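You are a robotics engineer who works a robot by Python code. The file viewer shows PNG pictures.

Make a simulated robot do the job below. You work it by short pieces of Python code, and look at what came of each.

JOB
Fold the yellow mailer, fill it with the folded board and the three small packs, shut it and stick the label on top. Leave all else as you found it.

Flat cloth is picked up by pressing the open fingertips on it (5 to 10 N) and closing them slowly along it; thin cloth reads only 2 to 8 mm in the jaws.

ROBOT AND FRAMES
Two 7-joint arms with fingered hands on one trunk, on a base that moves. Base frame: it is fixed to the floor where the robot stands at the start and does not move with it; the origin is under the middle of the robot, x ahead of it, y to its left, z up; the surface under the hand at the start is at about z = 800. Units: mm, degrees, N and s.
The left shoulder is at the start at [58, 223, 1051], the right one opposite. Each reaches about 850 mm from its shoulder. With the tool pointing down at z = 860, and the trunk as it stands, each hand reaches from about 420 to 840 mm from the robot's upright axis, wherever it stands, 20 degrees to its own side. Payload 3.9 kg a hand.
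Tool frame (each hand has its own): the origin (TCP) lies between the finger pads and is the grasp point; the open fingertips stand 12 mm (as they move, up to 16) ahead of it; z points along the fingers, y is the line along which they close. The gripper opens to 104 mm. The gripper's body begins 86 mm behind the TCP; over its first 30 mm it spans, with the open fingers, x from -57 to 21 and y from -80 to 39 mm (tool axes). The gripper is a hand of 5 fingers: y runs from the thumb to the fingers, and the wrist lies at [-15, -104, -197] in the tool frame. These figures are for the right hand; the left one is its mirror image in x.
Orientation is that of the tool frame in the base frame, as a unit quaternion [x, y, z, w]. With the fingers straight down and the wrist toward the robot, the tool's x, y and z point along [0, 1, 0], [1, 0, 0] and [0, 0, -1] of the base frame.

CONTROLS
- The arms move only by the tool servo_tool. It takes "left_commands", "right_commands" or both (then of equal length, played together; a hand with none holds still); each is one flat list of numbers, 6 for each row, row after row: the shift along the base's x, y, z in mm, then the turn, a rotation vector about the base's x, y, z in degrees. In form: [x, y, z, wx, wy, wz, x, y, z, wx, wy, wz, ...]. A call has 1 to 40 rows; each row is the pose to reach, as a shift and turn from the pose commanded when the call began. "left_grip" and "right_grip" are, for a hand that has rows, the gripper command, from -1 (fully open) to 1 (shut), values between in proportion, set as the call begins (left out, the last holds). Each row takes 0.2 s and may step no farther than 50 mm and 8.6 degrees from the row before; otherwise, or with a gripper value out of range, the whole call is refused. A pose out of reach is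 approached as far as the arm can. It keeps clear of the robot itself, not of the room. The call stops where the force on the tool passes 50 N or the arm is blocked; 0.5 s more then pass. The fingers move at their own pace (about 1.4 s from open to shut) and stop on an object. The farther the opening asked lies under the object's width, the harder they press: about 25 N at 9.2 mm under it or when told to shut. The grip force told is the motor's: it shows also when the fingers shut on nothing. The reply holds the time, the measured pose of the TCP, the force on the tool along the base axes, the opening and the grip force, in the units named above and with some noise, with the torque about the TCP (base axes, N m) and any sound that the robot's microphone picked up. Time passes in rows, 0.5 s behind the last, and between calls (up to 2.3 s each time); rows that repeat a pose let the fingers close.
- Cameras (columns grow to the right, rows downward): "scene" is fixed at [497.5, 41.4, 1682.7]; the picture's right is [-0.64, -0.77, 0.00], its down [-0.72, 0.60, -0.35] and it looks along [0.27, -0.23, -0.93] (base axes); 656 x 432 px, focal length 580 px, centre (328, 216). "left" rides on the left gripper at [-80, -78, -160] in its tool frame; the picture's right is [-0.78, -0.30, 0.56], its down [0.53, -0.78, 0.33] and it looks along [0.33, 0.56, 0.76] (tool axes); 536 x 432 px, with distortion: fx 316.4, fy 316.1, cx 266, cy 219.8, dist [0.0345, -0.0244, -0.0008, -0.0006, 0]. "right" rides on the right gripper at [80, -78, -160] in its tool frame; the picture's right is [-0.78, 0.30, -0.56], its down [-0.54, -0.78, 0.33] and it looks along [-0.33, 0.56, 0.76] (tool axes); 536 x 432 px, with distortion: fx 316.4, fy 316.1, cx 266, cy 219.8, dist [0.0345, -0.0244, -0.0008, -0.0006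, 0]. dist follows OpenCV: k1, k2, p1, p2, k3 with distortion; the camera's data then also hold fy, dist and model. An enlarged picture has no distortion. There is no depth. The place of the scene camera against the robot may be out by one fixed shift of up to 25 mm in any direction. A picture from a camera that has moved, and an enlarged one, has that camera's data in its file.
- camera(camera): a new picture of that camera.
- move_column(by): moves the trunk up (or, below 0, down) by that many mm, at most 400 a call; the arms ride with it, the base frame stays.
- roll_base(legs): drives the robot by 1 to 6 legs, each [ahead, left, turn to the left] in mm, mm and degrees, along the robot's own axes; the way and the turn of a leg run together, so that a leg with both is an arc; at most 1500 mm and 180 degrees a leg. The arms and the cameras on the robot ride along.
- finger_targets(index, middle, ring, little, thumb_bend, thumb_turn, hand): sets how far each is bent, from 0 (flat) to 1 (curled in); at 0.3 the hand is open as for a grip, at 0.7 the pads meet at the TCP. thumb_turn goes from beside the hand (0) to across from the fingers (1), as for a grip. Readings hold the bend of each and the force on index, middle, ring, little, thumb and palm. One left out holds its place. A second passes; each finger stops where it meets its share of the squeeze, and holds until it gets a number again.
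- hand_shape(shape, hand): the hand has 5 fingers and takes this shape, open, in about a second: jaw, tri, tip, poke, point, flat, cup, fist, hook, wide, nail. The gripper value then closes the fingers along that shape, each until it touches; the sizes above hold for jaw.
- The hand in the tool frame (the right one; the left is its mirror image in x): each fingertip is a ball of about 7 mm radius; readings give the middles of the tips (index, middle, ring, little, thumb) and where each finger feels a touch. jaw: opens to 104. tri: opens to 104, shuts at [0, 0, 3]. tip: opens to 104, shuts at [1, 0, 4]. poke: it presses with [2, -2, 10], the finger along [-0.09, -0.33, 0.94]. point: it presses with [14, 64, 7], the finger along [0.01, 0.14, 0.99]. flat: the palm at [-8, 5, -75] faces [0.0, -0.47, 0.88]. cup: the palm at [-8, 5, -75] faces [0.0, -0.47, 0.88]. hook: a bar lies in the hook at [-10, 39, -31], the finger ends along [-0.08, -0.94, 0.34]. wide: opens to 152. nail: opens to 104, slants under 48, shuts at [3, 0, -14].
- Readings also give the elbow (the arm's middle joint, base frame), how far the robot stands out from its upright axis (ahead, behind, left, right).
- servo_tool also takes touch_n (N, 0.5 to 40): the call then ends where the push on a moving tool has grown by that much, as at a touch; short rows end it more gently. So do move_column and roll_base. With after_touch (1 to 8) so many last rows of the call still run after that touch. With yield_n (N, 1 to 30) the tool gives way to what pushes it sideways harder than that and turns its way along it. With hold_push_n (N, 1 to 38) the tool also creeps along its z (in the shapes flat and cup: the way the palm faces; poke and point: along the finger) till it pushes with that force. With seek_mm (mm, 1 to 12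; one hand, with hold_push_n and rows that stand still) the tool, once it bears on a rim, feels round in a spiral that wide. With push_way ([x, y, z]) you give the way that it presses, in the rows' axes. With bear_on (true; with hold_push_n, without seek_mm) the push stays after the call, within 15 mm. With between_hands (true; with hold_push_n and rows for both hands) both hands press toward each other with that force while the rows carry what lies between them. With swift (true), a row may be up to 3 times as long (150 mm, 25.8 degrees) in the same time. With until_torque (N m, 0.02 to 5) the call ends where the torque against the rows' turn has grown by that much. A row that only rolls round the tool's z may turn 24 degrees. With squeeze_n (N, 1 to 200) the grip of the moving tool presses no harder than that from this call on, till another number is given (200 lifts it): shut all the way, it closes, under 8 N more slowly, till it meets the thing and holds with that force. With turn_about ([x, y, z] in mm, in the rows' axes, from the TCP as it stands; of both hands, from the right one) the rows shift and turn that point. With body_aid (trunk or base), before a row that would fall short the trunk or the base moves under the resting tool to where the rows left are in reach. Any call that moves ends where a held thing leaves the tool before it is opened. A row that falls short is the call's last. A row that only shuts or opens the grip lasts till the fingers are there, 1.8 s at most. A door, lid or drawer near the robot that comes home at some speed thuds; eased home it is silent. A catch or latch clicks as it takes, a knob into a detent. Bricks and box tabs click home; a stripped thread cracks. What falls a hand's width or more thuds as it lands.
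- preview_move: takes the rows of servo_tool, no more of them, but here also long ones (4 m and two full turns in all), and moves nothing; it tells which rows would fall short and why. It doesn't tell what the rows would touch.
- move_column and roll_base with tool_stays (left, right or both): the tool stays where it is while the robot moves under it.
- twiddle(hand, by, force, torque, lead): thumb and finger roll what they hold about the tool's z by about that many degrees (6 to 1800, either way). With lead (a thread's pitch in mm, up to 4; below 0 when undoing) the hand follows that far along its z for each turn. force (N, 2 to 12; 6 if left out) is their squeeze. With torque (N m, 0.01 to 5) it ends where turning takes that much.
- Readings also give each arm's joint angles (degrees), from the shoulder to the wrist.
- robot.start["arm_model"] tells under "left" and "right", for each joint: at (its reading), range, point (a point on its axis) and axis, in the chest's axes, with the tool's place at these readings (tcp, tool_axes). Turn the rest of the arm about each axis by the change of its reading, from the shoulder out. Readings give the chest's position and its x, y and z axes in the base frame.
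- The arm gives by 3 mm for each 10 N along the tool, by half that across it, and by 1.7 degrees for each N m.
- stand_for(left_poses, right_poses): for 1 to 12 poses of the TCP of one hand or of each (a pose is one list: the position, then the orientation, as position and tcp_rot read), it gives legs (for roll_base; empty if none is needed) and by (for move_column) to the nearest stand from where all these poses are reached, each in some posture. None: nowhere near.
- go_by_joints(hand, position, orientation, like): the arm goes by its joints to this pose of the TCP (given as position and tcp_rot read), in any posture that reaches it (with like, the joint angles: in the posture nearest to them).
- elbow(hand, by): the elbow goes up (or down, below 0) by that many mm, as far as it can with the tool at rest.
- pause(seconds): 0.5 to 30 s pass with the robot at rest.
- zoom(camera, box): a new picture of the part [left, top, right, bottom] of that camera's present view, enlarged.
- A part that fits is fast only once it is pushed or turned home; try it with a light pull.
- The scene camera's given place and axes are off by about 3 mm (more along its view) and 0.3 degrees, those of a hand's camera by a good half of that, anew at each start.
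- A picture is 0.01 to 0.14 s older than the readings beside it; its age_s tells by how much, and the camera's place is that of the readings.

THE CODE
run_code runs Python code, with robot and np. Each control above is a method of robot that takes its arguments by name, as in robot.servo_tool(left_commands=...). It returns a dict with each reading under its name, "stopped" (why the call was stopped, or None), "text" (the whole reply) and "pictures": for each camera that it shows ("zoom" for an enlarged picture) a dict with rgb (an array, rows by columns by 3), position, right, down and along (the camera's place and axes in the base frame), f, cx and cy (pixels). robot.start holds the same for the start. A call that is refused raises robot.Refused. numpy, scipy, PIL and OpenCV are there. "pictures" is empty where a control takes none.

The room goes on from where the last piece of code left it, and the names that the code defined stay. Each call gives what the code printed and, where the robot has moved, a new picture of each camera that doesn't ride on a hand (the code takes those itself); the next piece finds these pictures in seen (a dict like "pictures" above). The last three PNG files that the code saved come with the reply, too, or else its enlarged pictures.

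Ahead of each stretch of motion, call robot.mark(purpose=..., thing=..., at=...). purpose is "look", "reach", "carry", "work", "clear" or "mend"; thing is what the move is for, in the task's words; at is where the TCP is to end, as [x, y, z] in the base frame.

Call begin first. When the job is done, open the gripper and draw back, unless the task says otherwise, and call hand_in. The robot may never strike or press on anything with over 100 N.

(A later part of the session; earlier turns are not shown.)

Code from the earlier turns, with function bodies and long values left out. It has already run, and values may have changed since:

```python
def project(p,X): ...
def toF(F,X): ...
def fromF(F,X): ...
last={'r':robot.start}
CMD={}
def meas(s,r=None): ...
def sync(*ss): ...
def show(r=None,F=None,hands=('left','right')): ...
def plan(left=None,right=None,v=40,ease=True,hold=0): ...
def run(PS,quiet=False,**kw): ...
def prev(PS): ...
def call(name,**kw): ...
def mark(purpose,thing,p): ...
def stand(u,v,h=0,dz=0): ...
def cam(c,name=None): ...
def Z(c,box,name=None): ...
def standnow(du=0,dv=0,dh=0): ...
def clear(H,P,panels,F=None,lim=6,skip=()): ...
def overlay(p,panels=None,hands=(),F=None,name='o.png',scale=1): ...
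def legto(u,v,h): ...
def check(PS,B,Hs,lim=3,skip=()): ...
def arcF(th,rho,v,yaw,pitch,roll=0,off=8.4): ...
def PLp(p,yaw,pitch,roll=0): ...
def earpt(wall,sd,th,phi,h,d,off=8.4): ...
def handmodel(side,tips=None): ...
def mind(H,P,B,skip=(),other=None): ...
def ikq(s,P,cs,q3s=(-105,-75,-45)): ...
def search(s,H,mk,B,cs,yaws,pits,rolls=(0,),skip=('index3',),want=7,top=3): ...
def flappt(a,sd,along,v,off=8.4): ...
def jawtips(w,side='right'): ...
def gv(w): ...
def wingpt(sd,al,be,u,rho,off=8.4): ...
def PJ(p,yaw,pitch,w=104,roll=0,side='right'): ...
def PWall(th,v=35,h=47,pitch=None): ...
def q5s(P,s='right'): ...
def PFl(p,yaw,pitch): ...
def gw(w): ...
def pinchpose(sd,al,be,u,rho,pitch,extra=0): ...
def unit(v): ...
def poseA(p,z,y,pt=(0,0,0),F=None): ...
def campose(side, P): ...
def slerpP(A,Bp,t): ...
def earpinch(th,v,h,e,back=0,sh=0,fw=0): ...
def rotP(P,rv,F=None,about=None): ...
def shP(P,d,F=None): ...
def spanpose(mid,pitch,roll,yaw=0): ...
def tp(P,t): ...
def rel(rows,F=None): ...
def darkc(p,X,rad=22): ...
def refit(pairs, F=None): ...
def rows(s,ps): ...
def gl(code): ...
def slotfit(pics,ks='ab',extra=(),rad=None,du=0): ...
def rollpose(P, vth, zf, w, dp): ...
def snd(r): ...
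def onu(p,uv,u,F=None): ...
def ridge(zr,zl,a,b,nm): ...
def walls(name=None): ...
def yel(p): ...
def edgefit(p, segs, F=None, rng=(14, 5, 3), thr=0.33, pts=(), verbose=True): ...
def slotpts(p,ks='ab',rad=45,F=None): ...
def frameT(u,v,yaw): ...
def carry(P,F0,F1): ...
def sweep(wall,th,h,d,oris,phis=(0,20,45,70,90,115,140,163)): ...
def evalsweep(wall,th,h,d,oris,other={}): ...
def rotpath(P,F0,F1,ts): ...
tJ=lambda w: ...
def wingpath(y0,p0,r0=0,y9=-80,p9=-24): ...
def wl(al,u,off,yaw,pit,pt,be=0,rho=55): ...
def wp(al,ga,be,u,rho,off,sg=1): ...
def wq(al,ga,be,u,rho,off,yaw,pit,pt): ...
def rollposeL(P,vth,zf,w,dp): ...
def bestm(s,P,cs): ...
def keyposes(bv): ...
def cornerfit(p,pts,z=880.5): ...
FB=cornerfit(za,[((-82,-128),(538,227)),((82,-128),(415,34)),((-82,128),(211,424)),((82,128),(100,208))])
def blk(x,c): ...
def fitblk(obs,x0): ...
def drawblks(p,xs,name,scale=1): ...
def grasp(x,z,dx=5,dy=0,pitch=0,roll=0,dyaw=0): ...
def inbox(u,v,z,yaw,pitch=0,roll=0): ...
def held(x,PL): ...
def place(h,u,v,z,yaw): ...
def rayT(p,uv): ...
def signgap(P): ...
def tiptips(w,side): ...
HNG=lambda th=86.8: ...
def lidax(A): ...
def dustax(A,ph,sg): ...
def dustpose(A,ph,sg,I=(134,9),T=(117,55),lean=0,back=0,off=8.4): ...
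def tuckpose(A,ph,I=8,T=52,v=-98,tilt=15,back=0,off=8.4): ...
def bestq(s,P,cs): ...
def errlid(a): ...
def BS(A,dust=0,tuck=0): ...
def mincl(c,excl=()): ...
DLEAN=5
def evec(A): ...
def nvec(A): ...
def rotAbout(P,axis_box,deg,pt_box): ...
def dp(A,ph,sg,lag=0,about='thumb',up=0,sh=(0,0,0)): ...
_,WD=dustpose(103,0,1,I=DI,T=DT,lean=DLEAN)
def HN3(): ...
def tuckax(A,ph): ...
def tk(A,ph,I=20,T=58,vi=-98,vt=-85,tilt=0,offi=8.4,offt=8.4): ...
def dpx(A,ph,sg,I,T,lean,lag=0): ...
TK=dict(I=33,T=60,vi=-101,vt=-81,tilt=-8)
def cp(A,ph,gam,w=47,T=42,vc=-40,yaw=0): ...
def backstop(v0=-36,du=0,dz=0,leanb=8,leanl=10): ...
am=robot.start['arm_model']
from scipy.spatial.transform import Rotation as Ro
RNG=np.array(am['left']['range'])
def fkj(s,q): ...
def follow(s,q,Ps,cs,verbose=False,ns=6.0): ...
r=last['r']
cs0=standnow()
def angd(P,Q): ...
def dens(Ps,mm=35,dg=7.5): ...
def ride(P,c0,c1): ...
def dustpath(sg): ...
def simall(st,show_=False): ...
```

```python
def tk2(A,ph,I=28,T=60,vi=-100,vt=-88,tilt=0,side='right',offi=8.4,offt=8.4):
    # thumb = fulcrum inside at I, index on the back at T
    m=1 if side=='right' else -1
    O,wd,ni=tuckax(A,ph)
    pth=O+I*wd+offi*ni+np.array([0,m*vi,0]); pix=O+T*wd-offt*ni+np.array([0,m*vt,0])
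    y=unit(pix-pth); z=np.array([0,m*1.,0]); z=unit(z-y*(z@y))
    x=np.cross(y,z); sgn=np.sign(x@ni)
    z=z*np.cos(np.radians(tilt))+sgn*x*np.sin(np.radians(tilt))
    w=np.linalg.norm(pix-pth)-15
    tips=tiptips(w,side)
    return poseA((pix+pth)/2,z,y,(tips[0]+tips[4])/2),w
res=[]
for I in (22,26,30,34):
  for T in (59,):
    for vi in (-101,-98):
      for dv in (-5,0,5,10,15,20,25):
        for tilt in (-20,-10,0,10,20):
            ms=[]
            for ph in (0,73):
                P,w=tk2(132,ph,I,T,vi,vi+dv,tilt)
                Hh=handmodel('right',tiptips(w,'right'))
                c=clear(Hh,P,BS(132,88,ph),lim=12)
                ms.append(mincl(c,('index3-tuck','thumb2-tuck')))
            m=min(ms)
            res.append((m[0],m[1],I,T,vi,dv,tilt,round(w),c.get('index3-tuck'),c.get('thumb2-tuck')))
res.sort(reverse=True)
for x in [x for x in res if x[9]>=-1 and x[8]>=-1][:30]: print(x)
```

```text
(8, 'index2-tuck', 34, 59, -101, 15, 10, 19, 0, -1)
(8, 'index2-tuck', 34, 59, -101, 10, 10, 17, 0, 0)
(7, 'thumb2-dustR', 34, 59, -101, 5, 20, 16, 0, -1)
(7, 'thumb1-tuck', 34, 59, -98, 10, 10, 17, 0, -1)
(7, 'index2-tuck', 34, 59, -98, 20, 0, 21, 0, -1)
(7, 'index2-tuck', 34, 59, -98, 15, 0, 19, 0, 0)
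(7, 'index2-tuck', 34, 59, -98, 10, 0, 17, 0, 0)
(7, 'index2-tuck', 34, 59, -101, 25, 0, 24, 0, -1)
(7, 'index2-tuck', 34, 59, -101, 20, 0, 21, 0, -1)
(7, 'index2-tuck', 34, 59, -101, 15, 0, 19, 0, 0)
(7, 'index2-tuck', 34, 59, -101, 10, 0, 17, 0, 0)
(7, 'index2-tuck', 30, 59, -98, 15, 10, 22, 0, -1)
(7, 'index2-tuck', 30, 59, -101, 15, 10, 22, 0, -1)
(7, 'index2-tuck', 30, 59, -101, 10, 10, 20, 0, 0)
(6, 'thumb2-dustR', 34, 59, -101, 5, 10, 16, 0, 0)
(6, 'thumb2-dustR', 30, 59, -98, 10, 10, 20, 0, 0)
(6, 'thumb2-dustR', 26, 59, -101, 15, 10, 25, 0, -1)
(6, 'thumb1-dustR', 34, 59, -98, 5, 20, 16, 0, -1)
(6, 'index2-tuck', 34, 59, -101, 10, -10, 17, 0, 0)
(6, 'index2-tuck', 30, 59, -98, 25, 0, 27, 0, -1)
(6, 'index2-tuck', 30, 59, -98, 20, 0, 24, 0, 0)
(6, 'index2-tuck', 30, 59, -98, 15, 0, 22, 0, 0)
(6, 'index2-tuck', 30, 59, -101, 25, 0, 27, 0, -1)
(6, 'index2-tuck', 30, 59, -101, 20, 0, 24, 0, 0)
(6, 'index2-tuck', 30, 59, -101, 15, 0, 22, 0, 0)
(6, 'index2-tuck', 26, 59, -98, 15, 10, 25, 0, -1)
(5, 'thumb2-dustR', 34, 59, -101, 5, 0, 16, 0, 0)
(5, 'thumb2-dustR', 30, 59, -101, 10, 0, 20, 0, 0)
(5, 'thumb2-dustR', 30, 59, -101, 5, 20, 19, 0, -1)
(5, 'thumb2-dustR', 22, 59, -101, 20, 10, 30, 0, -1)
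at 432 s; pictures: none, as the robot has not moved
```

```python
TK2=dict(I=27,T=59,vi=-99,vt=-84,tilt=6)
def cp2(A,ph,tilt=30,T=42,lt=122,vix=-70,vth=-85,w=None,lift=0,ph0=104):
    # index on the tuck's back, thumb over the lid's top; orientation as at ph0
    O,wd,ni=tuckax(A,ph0); e,n=evec(A),nvec(A)
    pix0=O+T*wd-8.4*ni+np.array([0,vix,0]); pth=HN3()+lt*e-(8.4+lift)*n+np.array([0,vth,0])
    y=unit(pix0-pth); z=np.array([0,1.,0]); z=unit(z-y*(z@y)); x=np.cross(y,z); sgn=np.sign(x@(n-e))
    z=z*np.cos(np.radians(tilt))+sgn*x*np.sin(np.radians(tilt))
    ww=np.linalg.norm(pix0-pth)-15
    O,wd,ni=tuckax(A,ph); pix=O+T*wd-8.4*ni+np.array([0,vix,0])
    return poseA(pix,z,y,tiptips(ww,'right')[0]),ww
def simR(st,tilt=30,vix=-70,vth=-85,show_=False,TKK=TK2):
    cs=stand(*st); res={}; s='right'; sg=-1
    P0=ride(CMD[s],cs0,cs)
    D=dustpath(sg); Pe=D[-1]
    Pret=shP(Pe,evec(141)*55+nvec(141)*12,FB)
    segs={'toapp':[P0,D[0]],'dust':D,'ret':[Pe,Pret]}
    T0=tk2(132,0,**TKK)[0]
    segs['totuck']=[Pret,shP(Pret,(0,-50,20),FB),shP(T0,(0,-40,0),FB),T0]
    segs['tuck']=[tk2(132,ph,**TKK)[0] for ph in (0,24,48,72,36)]
    T1=segs['tuck'][-1]; c=lambda A,ph:cp2(A,ph,tilt,vix=vix,vth=vth)[0]
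    segs['toclose']=[T1,shP(T1,(0,-35,0),FB),shP(c(132,36),(0,-30,15),FB),c(132,36)]
    segs['close']=[c(132,36),c(134,70),c(137,104),c(160,104)]
    q=r[s+'_joint angles']
    for k,Ps in segs.items():
        o,q=follow(s,q,dens(Ps),cs)
        m=min(o,key=lambda x:x[0]-x[2]); res[k]=(m[0],m[1],max(x[2] for x in o))
        if show_:
            print(s,k)
            for x in o[::3]+[o[-1]]: print('   ',x)
    return res
for st in [(110,95,4,120),(110,95,4,170),(130,95,4,150)]:
    print(st,simR(st))
print(simR((110,95,4,150),show_=True))
```

```text
(110, 95, 4, 120) {'toapp': (8, 6, 0), 'dust': (9, 6, 0), 'ret': (17, 4, 0), 'totuck': (14, 4, 0), 'tuck': (38, 6, 0), 'toclose': (30, 6, 0), 'close': (36, 4, 0)}
(110, 95, 4, 170) {'toapp': (10, 6, 0), 'dust': (10, 6, 0), 'ret': (27, 4, 0), 'totuck': (24, 4, 0), 'tuck': (37, 6, 0), 'toclose': (32, 6, 0), 'close': (41, 6, 0)}
(130, 95, 4, 150) {'toapp': (12, 6, 0), 'dust': (8, 4, 0), 'ret': (21, 4, 0), 'totuck': (18, 4, 0), 'tuck': (39, 6, 0), 'toclose': (33, 6, 0), 'close': (34, 4, 0)}
right toapp
    (25, 4, 0, [94, 82, -65, 119, 104, -64, -7], array([-377., -504., 1204.]))
    (37, 4, 0, [88, 75, -64, 107, 119, -63, -37], array([-340., -494., 1189.]))
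    (36, 5, 0, [81, 63, -59, 92, 128, -73, -62], array([-284., -468., 1159.]))
    (25, 6, 0, [81, 49, -57, 73, 131, -90, -83], array([-222., -419., 1139.]))
    (9, 6, 0, [90, 34, -71, 47, 137, -106, -109], array([-161., -349., 1160.]))
    (9, 6, 0, [90, 34, -71, 47, 137, -106, -109], array([-161., -349., 1160.]))
right dust
    (10, 6, 0, [90, 33, -75, 44, 138, -105, -113], array([-158., -344., 1158.]))
    (22, 6, 0, [82, 40, -66, 55, 136, -93, -105], array([-187., -377., 1128.]))
    (34, 5, 0, [65, 51, -49, 80, 130, -71, -90], array([-254., -426., 1086.]))
    (44, 5, 0, [48, 58, -38, 100, 120, -46, -73], array([-313., -453., 1066.]))
    (29, 4, 0, [45, 65, -45, 115, 95, -20, -41], array([-343., -474., 1086.]))
    (18, 4, 0, [26, 53, -27, 126, 34, -32, 12], array([-364., -438., 1010.]))
    (12, 4, 0, [18, 32, -22, 132, 3, -49, 23], array([-383., -352.,  926.]))
    (15, 4, 0, [-2, 24, -16, 129, -24, -18, 28], array([-484., -309.,  901.]))
    (24, 2, 0, [-12, 1, -2, 111, -28, 31, 12], array([-542., -187.,  889.]))
    (24, 2, 0, [-12, 1, -2, 111, -28, 31, 12], array([-542., -187.,  889.]))
right ret
    (26, 2, 0, [-16, 3, -3, 116, -24, 29, 9], array([-566., -199.,  898.]))
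    (23, 4, 0, [-21, 5, -5, 121, -20, 28, 5], array([-591., -210.,  910.]))
right totuck
    (21, 4, 0, [-22, 10, -3, 123, -14, 27, 4], array([-591., -238.,  914.]))
    (21, 4, 0, [-19, 32, -1, 123, -4, 27, 13], array([-555., -353.,  945.]))
    (27, 4, 0, [-7, 53, -9, 117, 1, 36, 29], array([-479., -442., 1005.]))
    (39, 4, 0, [17, 62, -27, 105, -4, 52, 49], array([-402., -467., 1043.]))
    (42, 6, 0, [41, 56, -40, 89, -13, 73, 68], array([-327., -447., 1043.]))
    (41, 6, 0, [49, 50, -47, 87, -15, 74, 72], array([-291., -426., 1040.]))
    (41, 6, 0, [49, 50, -47, 87, -15, 74, 72], array([-291., -426., 1040.]))
right tuck
    (40, 6, 0, [49, 51, -47, 87, -16, 75, 66], array([-292., -427., 1040.]))
    (38, 6, 0, [48, 52, -47, 89, -20, 77, 50], array([-298., -432., 1043.]))
    (37, 6, 0, [48, 53, -49, 91, -23, 78, 32], array([-302., -437., 1047.]))
    (38, 6, 0, [48, 55, -50, 92, -27, 77, 14], array([-306., -441., 1052.]))
    (39, 6, 0, [50, 56, -54, 92, -26, 76, 8], array([-304., -445., 1059.]))
    (39, 6, 0, [55, 56, -60, 91, -17, 76, 26], array([-294., -445., 1070.]))
    (39, 6, 0, [56, 56, -61, 91, -15, 76, 32], array([-292., -446., 1074.]))
right toclose
    (34, 6, 0, [56, 59, -61, 87, -13, 81, 31], array([-301., -455., 1083.]))
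    (32, 6, 0, [67, 57, -65, 87, -24, 83, 26], array([-274., -449., 1106.]))
    (32, 6, 0, [79, 56, -72, 89, -33, 83, 19], array([-252., -444., 1138.]))
    (37, 6, 0, [83, 53, -78, 92, -37, 78, 17], array([-235., -432., 1146.]))
right close
    (40, 6, 0, [81, 54, -79, 93, -39, 75, 13], array([-242., -436., 1138.]))
    (45, 4, 0, [75, 57, -81, 99, -47, 62, 0], array([-264., -448., 1123.]))
    (39, 4, 0, [69, 61, -81, 105, -53, 52, -8], array([-287., -459., 1115.]))
{'toapp': (9, 6, 0), 'dust': (10, 6, 0), 'ret': (23, 4, 0), 'totuck': (20, 4, 0), 'tuck': (37, 6, 0), 'toclose': (31, 6, 0), 'close': (39, 4, 0)}
at 432 s; pictures: none, as the robot has not moved
```

```python
def simL(st,show_=False):
    cs=stand(*st); res={}; s='left'; sg=1
    P0=ride(CMD[s],cs0,cs); D=dustpath(sg); Pe=D[-1]
    Pret=shP(Pe,evec(141)*55+nvec(141)*12,FB)
    segs={'toapp':[P0,D[0]],'dust':D,'ret':[Pe,Pret]}
    Pout=shP(Pret,(0,70,30),FB); Bk=backstop(leanl=15,leanb=0)
    segs['back']=[Pret,Pout,shP(Bk,(0,120,130),FB),shP(Bk,(5,0,40),FB),Bk]
    q=r[s+'_joint angles']
    for k,Ps in segs.items():
        o,q=follow(s,q,dens(Ps),cs)
        m=min(o,key=lambda x:x[0]-x[2]); res[k]=(m[0],m[1],max(x[2] for x in o))
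        if show_:
            print(s,k)
            for x in o[::3]+[o[-1]]: print('   ',x)
    return res
for st in [(110,54,4,120),(110,54,4,150),(110,75,4,130),(110,95,4,140),(120,85,4,150),(110,110,0,140),(110,130,-3,140)]:
    print(st,'L',simL(st)); print('      R',simR(st))
```

```text
(110, 54, 4, 120) L {'toapp': (11, 6, 0), 'dust': (7, 2, 0), 'ret': (10, 2, 0), 'back': (10, 4, 0)}
      R {'toapp': (11, 6, 0), 'dust': (7, 2, 0), 'ret': (10, 2, 0), 'totuck': (14, 4, 0), 'tuck': (42, 6, 0), 'toclose': (34, 6, 0), 'close': (35, 4, 0)}
(110, 54, 4, 150) L {'toapp': (12, 6, 0), 'dust': (11, 2, 0), 'ret': (13, 2, 0), 'back': (15, 4, 0)}
      R {'toapp': (13, 6, 0), 'dust': (11, 2, 0), 'ret': (13, 2, 0), 'totuck': (19, 4, 0), 'tuck': (42, 6, 0), 'toclose': (36, 6, 0), 'close': (38, 4, 0)}
(110, 75, 4, 130) L {'toapp': (13, 6, 0), 'dust': (4, 2, 0), 'ret': (6, 2, 0), 'back': (8, 3, 0)}
      R {'toapp': (10, 6, 0), 'dust': (10, 4, 0), 'ret': (17, 2, 0), 'totuck': (16, 4, 0), 'tuck': (40, 6, 0), 'toclose': (33, 6, 0), 'close': (36, 4, 0)}
(110, 95, 4, 140) L {'toapp': (15, 4, 0), 'dust': (13, 4, 0), 'ret': (23, 4, 0), 'back': (12, 4, 0)}
      R {'toapp': (8, 6, 0), 'dust': (9, 6, 0), 'ret': (21, 4, 0), 'totuck': (18, 4, 0), 'tuck': (37, 6, 0), 'toclose': (31, 6, 0), 'close': (38, 4, 0)}
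(120, 85, 4, 150) L {'toapp': (15, 4, 0), 'dust': (1, 2, 0), 'ret': (4, 2, 0), 'back': (7, 3, 0)}
      R {'toapp': (11, 6, 0), 'dust': (10, 4, 0), 'ret': (22, 4, 0), 'totuck': (19, 4, 0), 'tuck': (39, 6, 0), 'toclose': (33, 6, 0), 'close': (36, 4, 0)}
(110, 110, 0, 140) L {'toapp': (15, 4, 0), 'dust': (11, 4, 0), 'ret': (23, 4, 0), 'back': (5, 3, 0)}
      R {'toapp': (4, 6, 0), 'dust': (4, 6, 0), 'ret': (23, 4, 0), 'totuck': (20, 4, 0), 'tuck': (35, 6, 0), 'toclose': (29, 6, 0), 'close': (39, 6, 0)}
(110, 130, -3, 140) L {'toapp': (14, 4, 0), 'dust': (10, 4, 0), 'ret': (23, 4, 0), 'back': (0, 3, 2)}
      R {'toapp': (0, 6, 7), 'dust': (0, 1, 1426), 'ret': (0, 1, 1085), 'totuck': (0, 1, 1076), 'tuck': (0, 1, 1097), 'toclose': (0, 1, 1127), 'close': (0, 1, 1146)}
at 432 s; pictures: none, as the robot has not moved
```

```python
mark('reach','dust flaps of the mailer',dp(101,0,1,12,'mid',40))
r=call('hand_shape',shape='tip',hand='left')
r=call('hand_shape',shape='tip',hand='right')
r=call('move_column',by=140)
leg=legto(110,75,4); print(leg)
r=call('roll_base',legs=[leg])
sync('left','right')
print(r['robot x, y, heading'],r['chest position'],r['trunk travel left (down, up)'])
print(r['left_fingertips'],r['right_fingertips'])
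pl=cam('left','l.png'); pr=cam('right','r.png')
```

```text
[-42.4, -113.8, 7.0]
[122.4, 44.8, -9.4] [99.6, 48.2, 1206.2] [-322.0, 70.0]
[[0.8, 58.6, 1.9], [9.0, -4.2, -46.6], [25.0, -7.2, -54.1], [36.0, -9.2, -60.6], [-0.4, -60.1, 1.0]] [[0.2, 58.3, 1.8], [-8.6, -3.2, -47.0], [-24.0, -8.0, -56.1], [-37.2, -8.5, -62.3], [-0.2, -58.5, 2.3]]
at 440 s; pictures: scene, l.png, r.png
```

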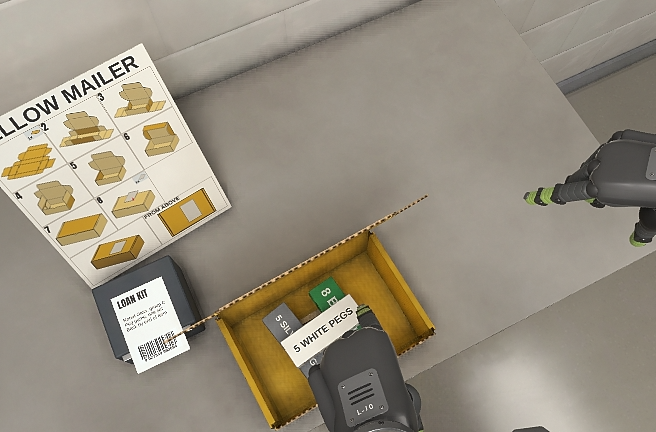

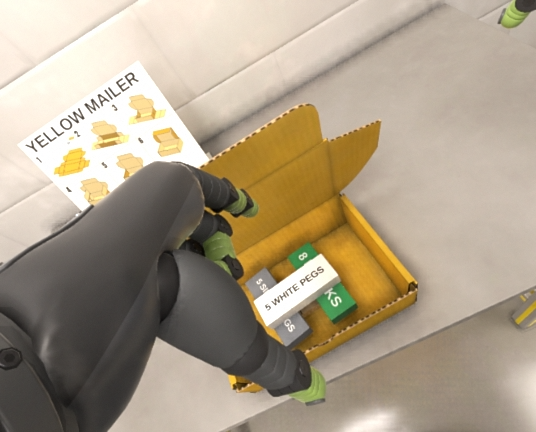

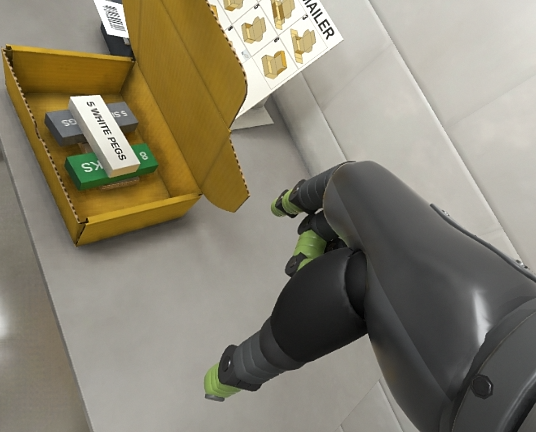

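```python
p=cam('scene','s.png')
B=BS(103.1)
HLo=handmodel('left',np.array(r['left_fingertips'])); HRo=handmodel('right',np.array(r['right_fingertips']))
overlay(pl,B,[],name='o1.png',scale=2)
overlay(pr,B,[],name='o2.png',scale=2)
zz=Z('scene',[500,150,656,270],'z.png')
show(r)
for s in ('left','right'):
    P=meas(s); print(s,np.round(toF(FB,P[0])),[np.round(project(zz,P[0]+P[1]@np.array(t)),1) for t in (r[s+'_fingertips'][0],r[s+'_fingertips'][4])])
```

```text
t 438.8 stopped: None
left [ 511.1   73.5 1108.7] ypr [ -2.5  -2.9 -14.6] F [-0.   0.6  0.1] w 92.9 tip ff [0.0, 0.0, 0.0, 0.1, 0.0, 0.1] q [87, 23, -69, 122, 57, -94, 89]
right [ 554.7 -184.7 1117.1] ypr [42.3 -4.9 -0.1] F [-0.1  0.5  1.3] w 103.4 tip ff [0.0, 0.0, 0.1, 0.0, 0.0, 0.1] q [63, 73, -38, 115, 92, -75, 2]
left [-100.   -9. 1109.] [array([-413.2,  576.6]), array([-221.8,  995. ])]
right [ -75. -270. 1117.] [array([206.9, 161.7]), array([587.7, 312.6])]
at 444 s; pictures: o1.png, o2.png, z.png
```

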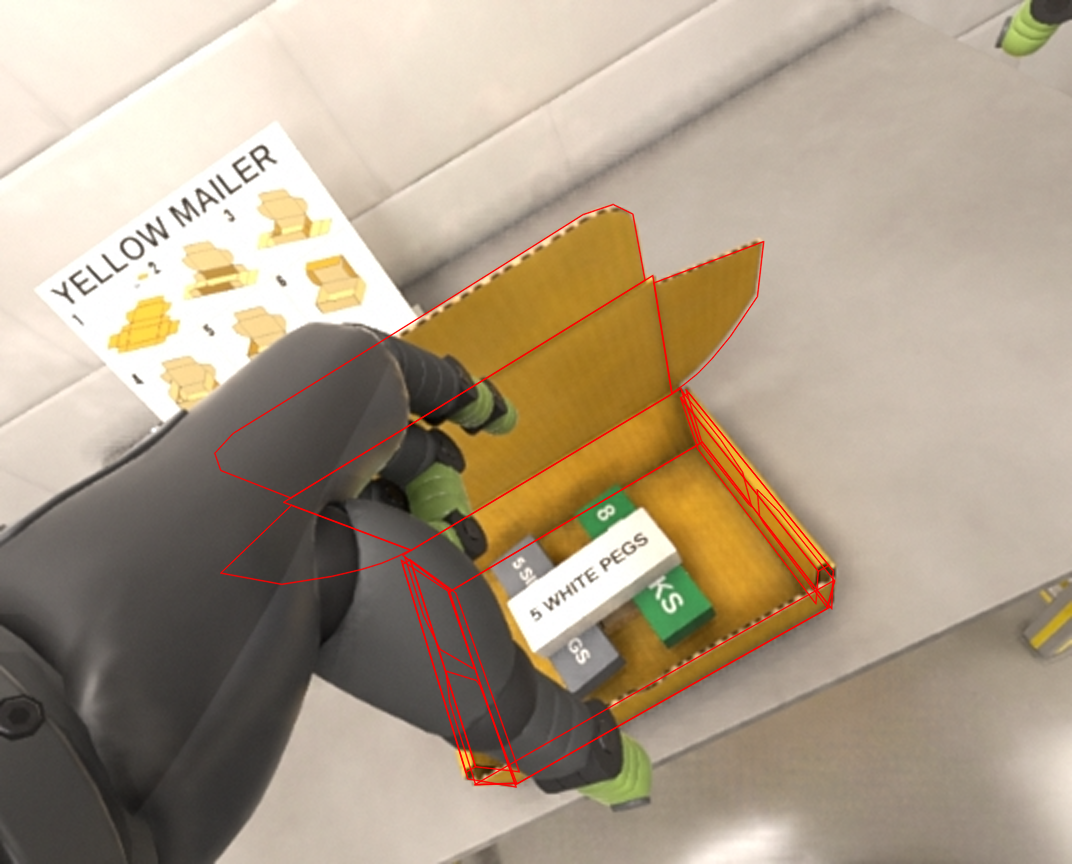

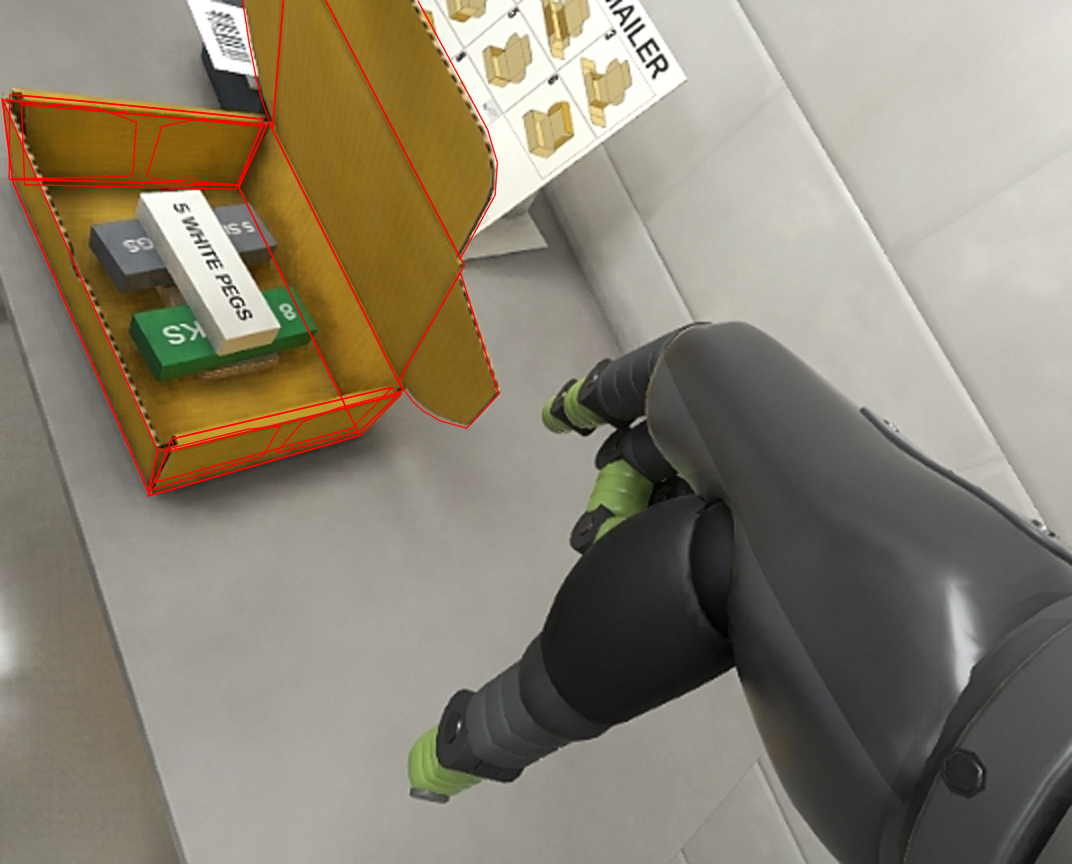

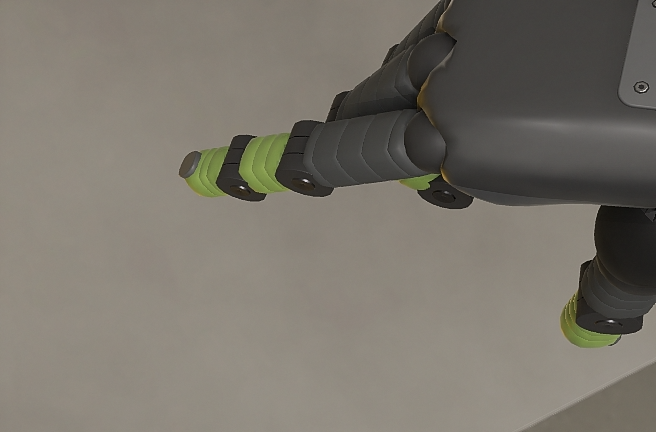

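```python
OFF={'left':np.array([1.5,2,0]),'right':np.array([1.,2,0])}
def off(P,s): return shP(P,OFF[s],FB)
AL=off(dp(103,0,1,14,'mid',42),'left'); AR=off(dp(103,0,-1,14,'mid',42),'right')
def way(P0,P1,t,pos): 
    Q=slerpP(P0,P1,t); return (fromF(FB,pos),Q[1])
print(np.round(toF(FB,AL[0])),np.round(toF(FB,AR[0])),angd(CMD['left'],AL),angd(CMD['right'],AR))
WL=[way(CMD['left'],AL,0.4,(-60,110,1110)),way(CMD['left'],AL,0.8,(15,175,1092)),AL]
WR=[way(CMD['right'],AR,0.4,(-25,-230,1112)),way(CMD['right'],AR,0.8,(22,-182,1090)),AR]
PS=plan(left=WL,right=WR,v=40)
print(len(PS['left']))
tl=tiptips(WD,'left').copy(); tr_=tiptips(WD,'right').copy()
for i in (1,2,3): tl[i]=r['left_fingertips'][i]; tr_[i]=r['right_fingertips'][i]
HLd=handmodel('left',tl); HRd=handmodel('right',tr_)
check(PS,B,{'left':HLd,'right':HRd},lim=20)
print('open'); check({k:v[:7] for k,v in PS.items()},B,{'left':HLo,'right':HRo},lim=20)
rr=prev(PS)
print([signgap(P) for P in PS['left'][-3:]])
```

```text
[  50.  158. 1042.] [  50. -154. 1042.] 122.4125518503254 92.9978429159679
21
19 {'left': {}, 'right': {'middle1-tuck': 17, 'middle2-tuck': 17, 'thumb2-dustR': 19}} (260, 'index2', 'index2')
20 {'left': {'middle1-tuck': 19, 'middle2-tuck': 19, 'thumb2-dustL': 15}, 'right': {'index2-tuck': 18, 'index3-lid': 20, 'index3-tuck': 19, 'middle1-tuck': 14, 'middle2-tuck': 14, 'thumb2-dustR': 14}} (255, 'index2', 'index2')
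open
21 rows: every row is in reach
left fingertips at the last pose, as now bent (base frame): [[647.0, 55.0, 1062.0], [705.0, 105.0, 1085.0], [718.0, 99.0, 1095.0], [728.0, 95.0, 1102.0], [734.0, 122.0, 1019.0]]
right fingertips at the last pose, as now bent (base frame): [[607.0, -172.0, 1063.0], [643.0, -237.0, 1087.0], [659.0, -238.0, 1097.0], [669.0, -235.0, 1105.0], [666.0, -263.0, 1020.0]]
[(215, 'wristjoint'), (201, 'wristjoint'), (191, 'wristjoint')]
at 446 s; pictures: scene
```

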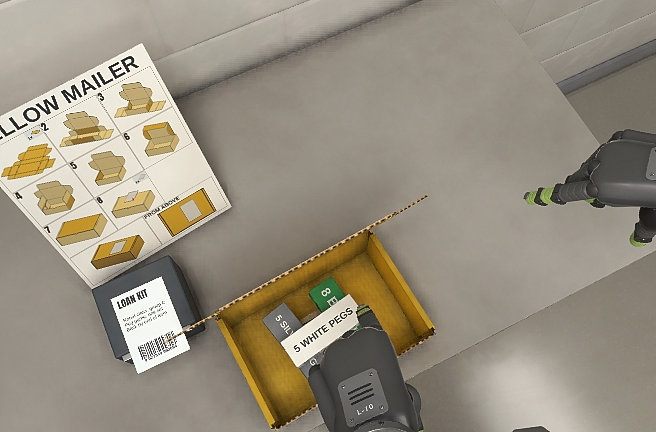

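```python
def dustrows(sg,s):
    L=[dp(103,0,sg,14,'mid',0),dp(102,0,sg)]+[dp(101,ph,sg,8*max(0,ph-40)/60) for ph in (15,30,45,60,75,90)]+[dp(A,100,sg,8) for A in (105,113,121,129,135,141)]
    L.append(shP(dp(141,80,sg,0),evec(141)*55+nvec(141)*12,FB))
    return [off(P,s) for P in L]
PV={'left':PS['left'][2::3]+dustrows(1,'left'),'right':PS['right'][2::3]+dustrows(-1,'right')}
rr=prev(PV)
```

```text
22 rows: left hand would fall short: row 8 (row 8: joint 6 at its end (1 is at the shoulder); short by 23.0 mm and 0.0 degrees; another posture of the arm reaches the last pose; with body_aid the robot looks for a place from which the rows are in reach)
right hand would fall short: row 8 (row 8: joint 6 at its end (1 is at the shoulder); short by 33.0 mm and 0.0 degrees; another posture of the arm reaches the last pose; with body_aid the robot looks for a place from which the rows are in reach)
left fingertips at the last pose, as now bent (base frame): [[553.0, 51.0, 1003.0], [513.0, 106.0, 962.0], [512.0, 123.0, 968.0], [511.0, 135.0, 972.0], [554.0, 109.0, 900.0]]
right fingertips at the last pose, as now bent (base frame): [[519.0, -136.0, 1005.0], [463.0, -174.0, 965.0], [455.0, -191.0, 969.0], [451.0, -202.0, 976.0], [502.0, -191.0, 903.0]]
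at 449 s; pictures: scene
```

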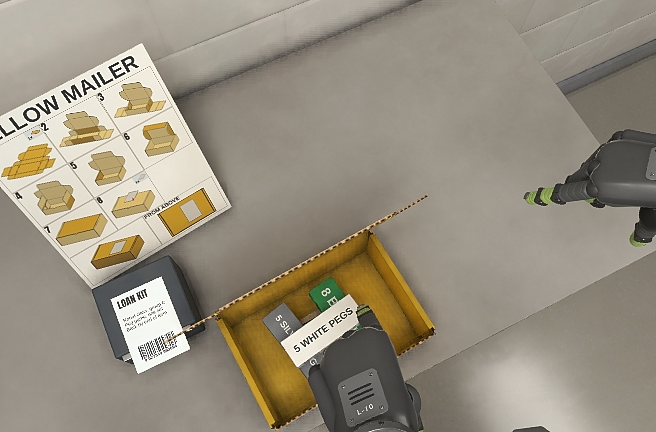

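```python
def dpl(A,ph,sg,lag=0,about='thumb',up=0,lean=5):
    global DLEAN
    o=DLEAN; DLEAN=lean; P=dp(A,ph,sg,lag,about,up); DLEAN=o; return P
for lean in (-5,5,15): print(lean,np.round(tp(dpl(103,0,-1,0,'mid',0,lean),(-15,-104,-197))))
import io,contextlib
def quietprev(PV):
    with contextlib.redirect_stdout(io.StringIO()): rr=prev(PV)
    return rr['text'].split('\nleft fingertips')[0].split('\nright fingertips')[0]
for lag,lean in [(8,5),(4,5),(0,5)]:
    PV={}
    for s,sg,W in (('left',1,WL),('right',-1,WR)):
        Ap=off(dpl(103,0,sg,lag,'mid',42,lean),s)
        PV[s]=[way(CMD[s],Ap,0.4,toF(FB,W[0][0])),way(CMD[s],Ap,0.8,toF(FB,W[1][0])),Ap,off(dpl(103,0,sg,lag,'mid',0,lean),s)]+dustrows(sg,s)[1:]
    print(lag,lean,quietprev(PV))
```

```text
-5 [ 135. -315. 1138.]
5 [ 104. -330. 1133.]
15 [  72. -343. 1123.]
8 5 every row is in reach
4 5 every row is in reach
0 5 every row is in reach
at 451 s; pictures: scene
```

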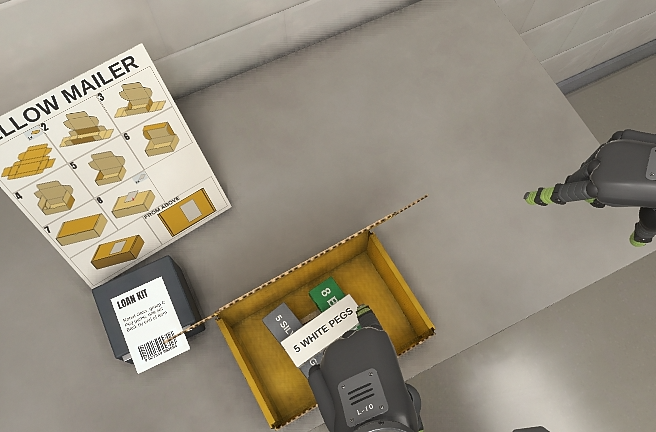

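```python
AL=off(dp(103,0,1,6,'mid',40),'left'); AR=off(dp(103,0,-1,6,'mid',40),'right')
WL=[way(CMD['left'],AL,0.4,(-60,110,1110)),way(CMD['left'],AL,0.8,(15,178,1092)),AL]
WR=[way(CMD['right'],AR,0.4,(-25,-230,1112)),way(CMD['right'],AR,0.8,(22,-185,1090)),AR]
PS=plan(left=WL,right=WR,v=40)
def tipsreal(w,s):
    t=tiptips(w,s).copy()
    for i in (1,2,3): t[i]=last['r'][s+'_fingertips'][i]
    return t
H55={s:handmodel(s,tipsreal(55,s)) for s in ('left','right')}
check(PS,B,H55,lim=12)
print(quietprev(PS))
mark('reach','dust flaps of the mailer',AL)
r=run(PS,left_grip=gv(55),right_grip=gv(55))
print(r['left_fingertips'],r['right_fingertips'])
pl=cam('left','l.png'); pr=cam('right','r.png')
```

```text
every row is in reach
t 458.9 stopped: None
left [ 648.7  251.9 1039.8] ypr [-121.4  -23.2   17.3] F [-0.2 -0.3  0.6] w 54.3 tip ff [0.1, 0.0, 0.1, 0.0, 0.1, 0.0] q [76, 23, -51, 40, 119, -104, -105]
right [ 668.6  -59.3 1040. ] ypr [129.5 -23.  -17.4] F [-0.2 -0.6 -0.5] w 54.2 tip ff [0.0, 0.0, 0.0, 0.0, 0.1, 0.0] q [74, 24, -41, 39, 111, -109, -105]
[[-0.7, 35.1, 3.8], [9.0, -4.2, -46.6], [25.0, -7.2, -54.1], [36.1, -9.0, -61.7], [0.4, -35.4, 3.2]] [[0.2, 34.2, 3.9], [-9.3, -3.8, -47.2], [-24.9, -7.1, -55.3], [-36.2, -7.5, -61.0], [-0.1, -34.6, 2.8]]
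at 459 s; pictures: scene, l.png, r.png
```

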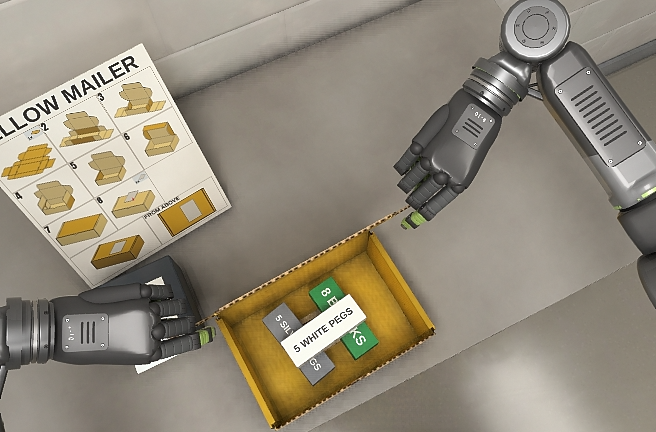

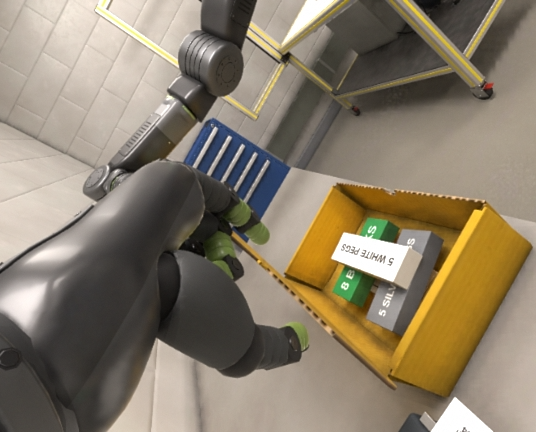

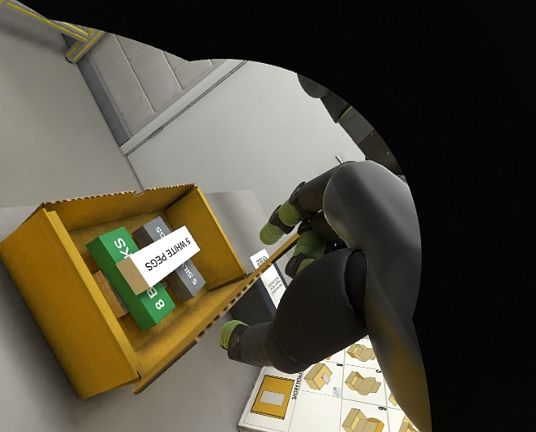

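```python
def Boff(B,s): return {k:np.array(v)+OFF[s] for k,v in B.items()}
overlay(pl,Boff(B,'left'),[],name='o1.png',scale=2)
overlay(pr,Boff(B,'right'),[],name='o2.png',scale=2)
for s,pic in (('left',pl),('right',pr)):
    P=meas(s); print(s,np.round(toF(FB,pic['position'])),[ (np.round(tp(P,t),1), np.round(2*project(pic,P[0]+P[1]@np.array(t)))) for t in (r[s+'_fingertips'][0],r[s+'_fingertips'][4])], np.round(toF(FB,P[0])-toF(FB,CMD[s][0]),1))
```

```text
left [  20.  328. 1127.] [(array([  31. ,  130.9, 1050.1]), array([521., 468.])), (array([  69.5,  183.4, 1023.2]), array([590., 679.]))] [-0.4  0.3  0.1]
right [  17. -323. 1129.] [(array([  29.6, -125.8, 1049.9]), array([539., 471.])), (array([  66.5, -177.8, 1024. ]), array([470., 672.]))] [-2.2  1.1  0.3]
at 459 s; pictures: o1.png, o2.png
```

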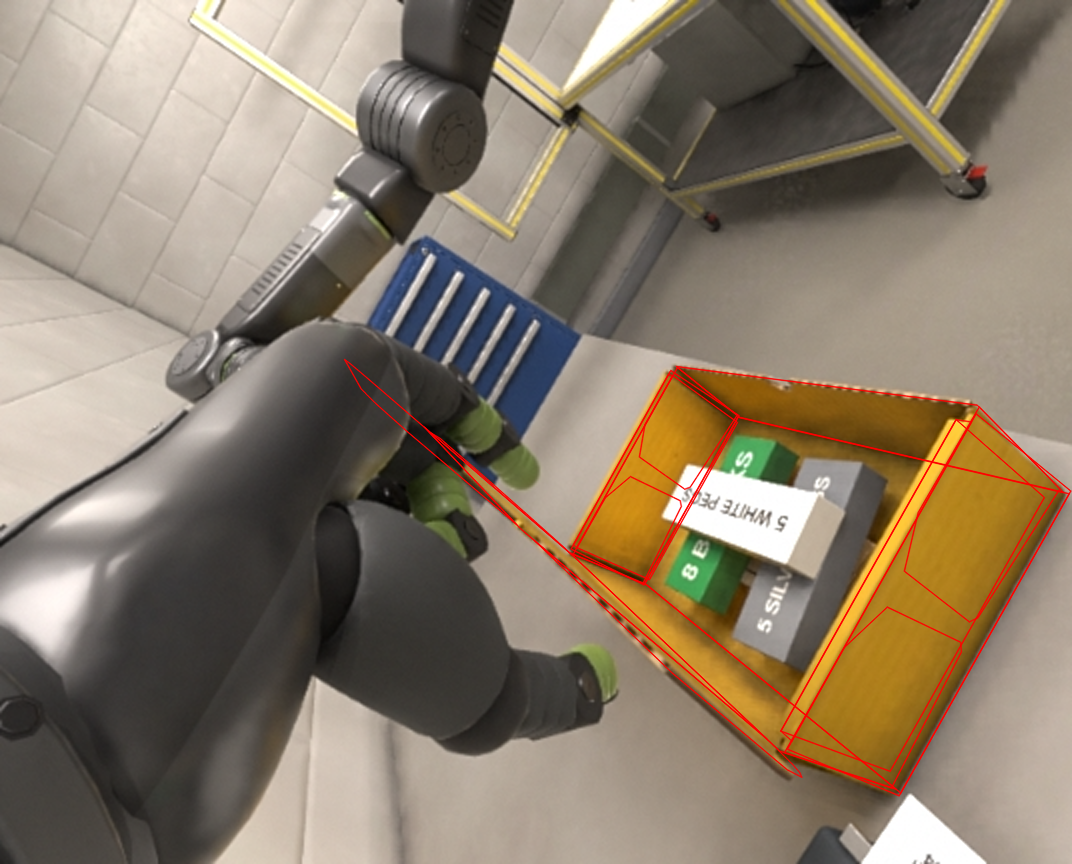

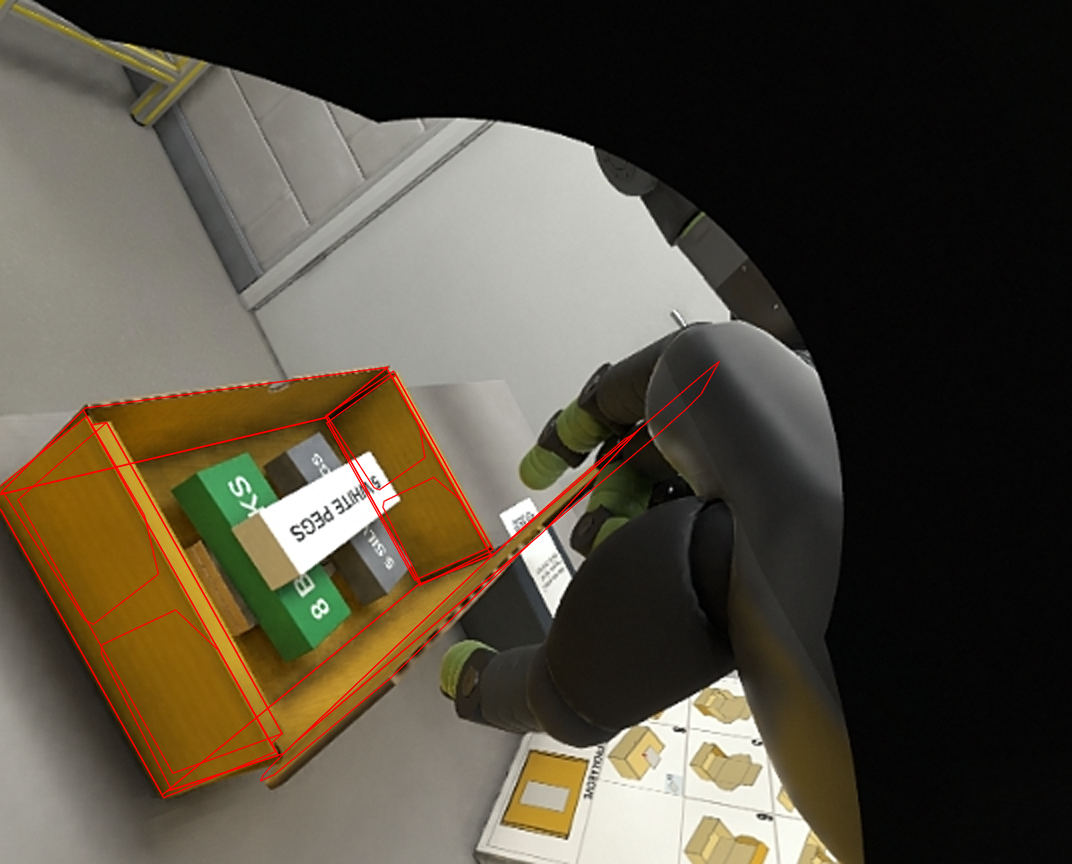

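```python
OFF={'left':np.array([2.5,2,0]),'right':np.array([1.5,2,0])}
for w in (55,WD):
    Hh=handmodel('right',tipsreal(w,'right'))
    for up in (10,3,0):
        print(w,up,clear(Hh,dp(103,0,-1,6 if w>40 else 0,'mid',up),B,lim=9))
nm,pts,rad=Hh
for n_ in ('middle1','middle2','middle3'):
    idx=[i for i in range(len(nm)) if nm[i]==n_]; print(n_,np.round(pts[idx[0]]),np.round(pts[idx[-1]]))
z1=Z('left',[170,180,330,330],'z1.png'); z2=Z('right',[220,180,380,330],'z2.png')
print(r['right_bend'],r['left_bend'])
```

```text
55 10 {'index3-dustR': 8, 'thumb2-dustR': 7}
55 3 {'index3-dustR': 8, 'middle1-dustR': 9, 'middle2-dustR': 8, 'thumb2-dustR': 7}
55 0 {'index3-dustR': 8, 'middle1-dustR': 6, 'middle2-dustR': 6, 'thumb2-dustR': 7}
32.98166316417142 10 {'index2-dustR': 9, 'index3-dustR': 1, 'thumb1-dustR': 9, 'thumb2-dustR': 0}
32.98166316417142 3 {'index2-dustR': 5, 'index3-dustR': 1, 'middle1-dustR': 9, 'middle2-dustR': 9, 'thumb1-dustR': 7, 'thumb2-dustR': 0}
32.98166316417142 0 {'index2-dustR': 4, 'index3-dustR': 1, 'middle1-dustR': 6, 'middle2-dustR': 6, 'thumb1-dustR': 6, 'thumb2-dustR': 0}
middle1 [-11.  24. -76.] [-10.  32. -25.]
middle2 [-10.  32. -25.] [-10.   3. -28.]
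middle3 [-10.   3. -28.] [ -9.  -4. -47.]
[0.49, 0.93, 0.95, 0.96, 0.49, 1.0] [0.48, 0.93, 0.95, 0.96, 0.5, 1.0]
at 459 s; pictures: z1.png, z2.png
```

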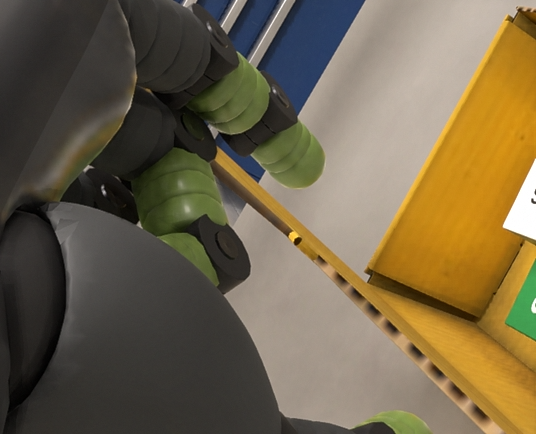

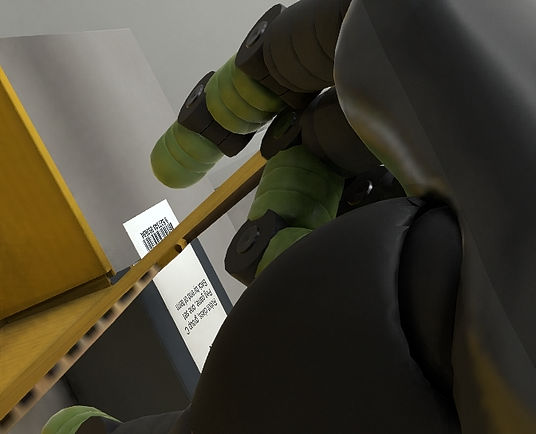

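```python
Hd={s:handmodel(s,tipsreal(WD,s)) for s in ('left','right')}
for ph in (30,60,100):
    print(ph,clear(Hd['right'],dp(103,ph,-1,8*max(0,ph-40)/60),BS(103,ph),lim=7))
PS=plan(left=[off(dp(103,0,1,6,'mid',1),'left')],right=[off(dp(103,0,-1,6,'mid',1),'right')],v=12)
print(len(PS['left']),quietprev(PS))
r=run(PS,touch_n=4)
for s in ('left','right'):
    P=meas(s); print(s,np.round(toF(FB,P[0])-toF(FB,CMD[s][0]),1),round(angd(P,CMD[s]),1))
pl=cam('left','l.png'); pr=cam('right','r.png')
```

```text
30 {'index2-dustR': 4, 'index3-dustR': 1, 'middle1-dustR': 6, 'middle2-dustR': 6, 'thumb1-dustR': 6, 'thumb2-dustR': 0}
60 {'index2-dustR': 6, 'index3-dustR': 3, 'middle1-dustR': 6, 'middle2-dustR': 6, 'thumb1-dustR': 7, 'thumb2-dustR': 0}
100 {'index2-lid': 6, 'index3-dustR': 6, 'index3-lid': 6, 'middle1-dustR': 6, 'middle2-dustR': 6, 'thumb2-dustR': 0}
5 every row is in reach
t 461.6 stopped: None
left [ 659.   251.7 1001.6] ypr [-121.4  -23.2   17.3] F [ 0.1  0.6 -0.5] w 54.3 tip ff [0.0, 0.0, 0.0, 0.0, 0.1, 0.0] q [76, 19, -52, 30, 116, -104, -112]
right [ 678.6  -58.  1004.3] ypr [129.4 -23.1 -17.4] F [-0.1  0.1 -0.4] w 54.2 tip ff [0.0, 0.1, 0.0, 0.0, 0.0, 0.0] q [74, 21, -42, 30, 108, -109, -113]
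left [ 0.2 -0.6 -0.1] 0.3
right [-1.4  1.7  2.6] 0.3
at 462 s; pictures: scene, l.png, r.png
```

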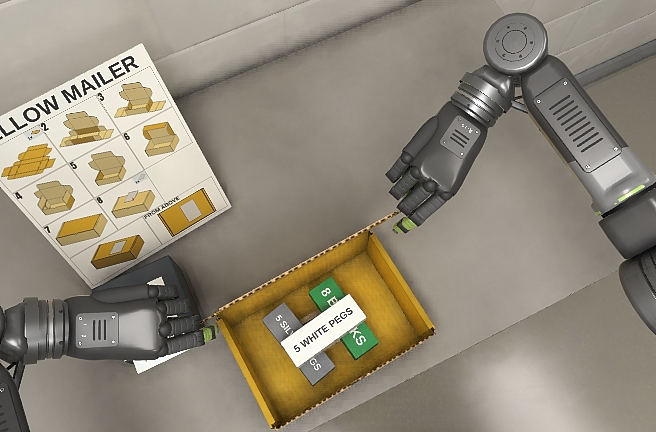

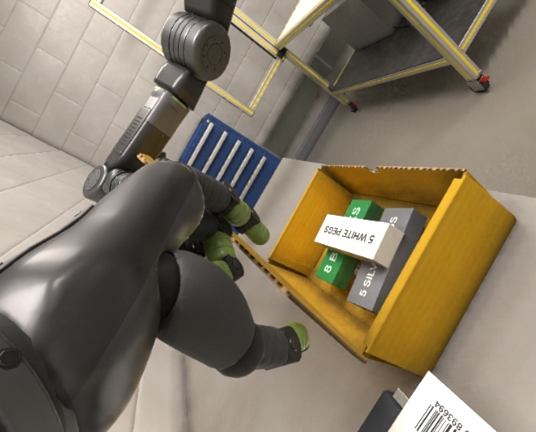

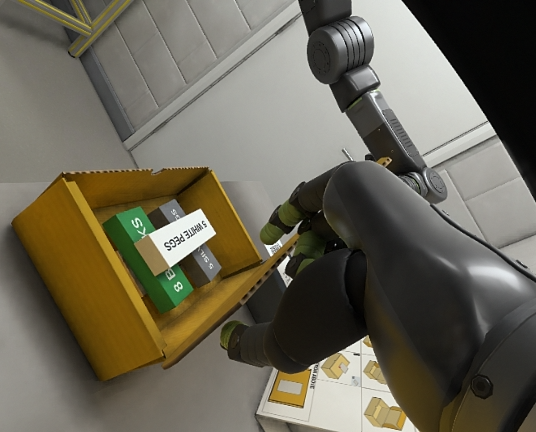

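```python
def lagf(ph): return 8*max(0,ph-40)/60
def Af(ph): return 101.5 if ph<=60 else 101.5+(ph-60)/40*2.5
def frows(phs): return {s:[off(dp(Af(ph),ph,sg,lagf(ph)),s) for ph in phs] for s,sg in (('left',1),('right',-1))}
PS={s:[off(dp(103,0,sg,3,'mid',0.5),s),off(dp(102.5,0,sg),s)] for s,sg in (('left',1),('right',-1))}
F1=frows([5,11,18,25,32])
for s in PS: PS[s]+=F1[s]
print(quietprev(PS))
mark('work','dust flaps of the mailer',off(dp(104,100,1,8),'left'))
r=run(PS,left_grip=gv(WD),right_grip=gv(WD))
for s in ('left','right'):
    P=meas(s); print(s,np.round(toF(FB,P[0])-toF(FB,CMD[s][0]),1),round(angd(P,CMD[s]),1),r[s+'_fingertips'][0],r[s+'_fingertips'][4],r[s+'_touch'],r[s+'_ft_torque'])
print(snd(r))
pl=cam('left','l.png'); pr=cam('right','r.png')
```

```text
every row is in reach
t 463.5 stopped: None
left [640.  246.5 997.9] ypr [-85.1 -31.2  18.6] F [-1.7 -0.6  0.7] w 22.9 tip ff [6.4, 0.0, 0.0, 0.0, 5.1, 0.1] q [52, 43, -45, 83, 118, -56, -78]
right [660.5 -53.5 998.6] ypr [ 93.  -30.8 -18.5] F [ 1.4 -0.6  2.2] w 29.1 tip ff [1.9, 0.0, 0.0, 0.1, 3.6, 0.0] q [46, 42, -33, 82, 112, -64, -78]
  > left_touch: [[3.0, 14.9, 3.1], -, -, -, [-1.0, -17.2, 3.1]]
  > right_touch: [[-4.8, 18.2, 2.8], -, -, -, [2.5, -18.3, 2.7]]
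left [-1.7  1.2  0.7] 0.5 [-1.8, 15.8, 2.9] [5.1, -18.9, 1.9] [[3.0, 14.9, 3.1], None, None, None, [-1.0, -17.2, 3.1]] [0.05, -0.13, -0.16]
right [-1.7  1.8  1.4] 0.3 [0.9, 19.8, 2.7] [-3.6, -20.3, 2.0] [[-4.8, 18.2, 2.8], None, None, None, [2.5, -18.3, 2.7]] [-0.06, -0.01, 0.08]
SOUND: []
None
at 464 s; pictures: scene, l.png, r.png
```

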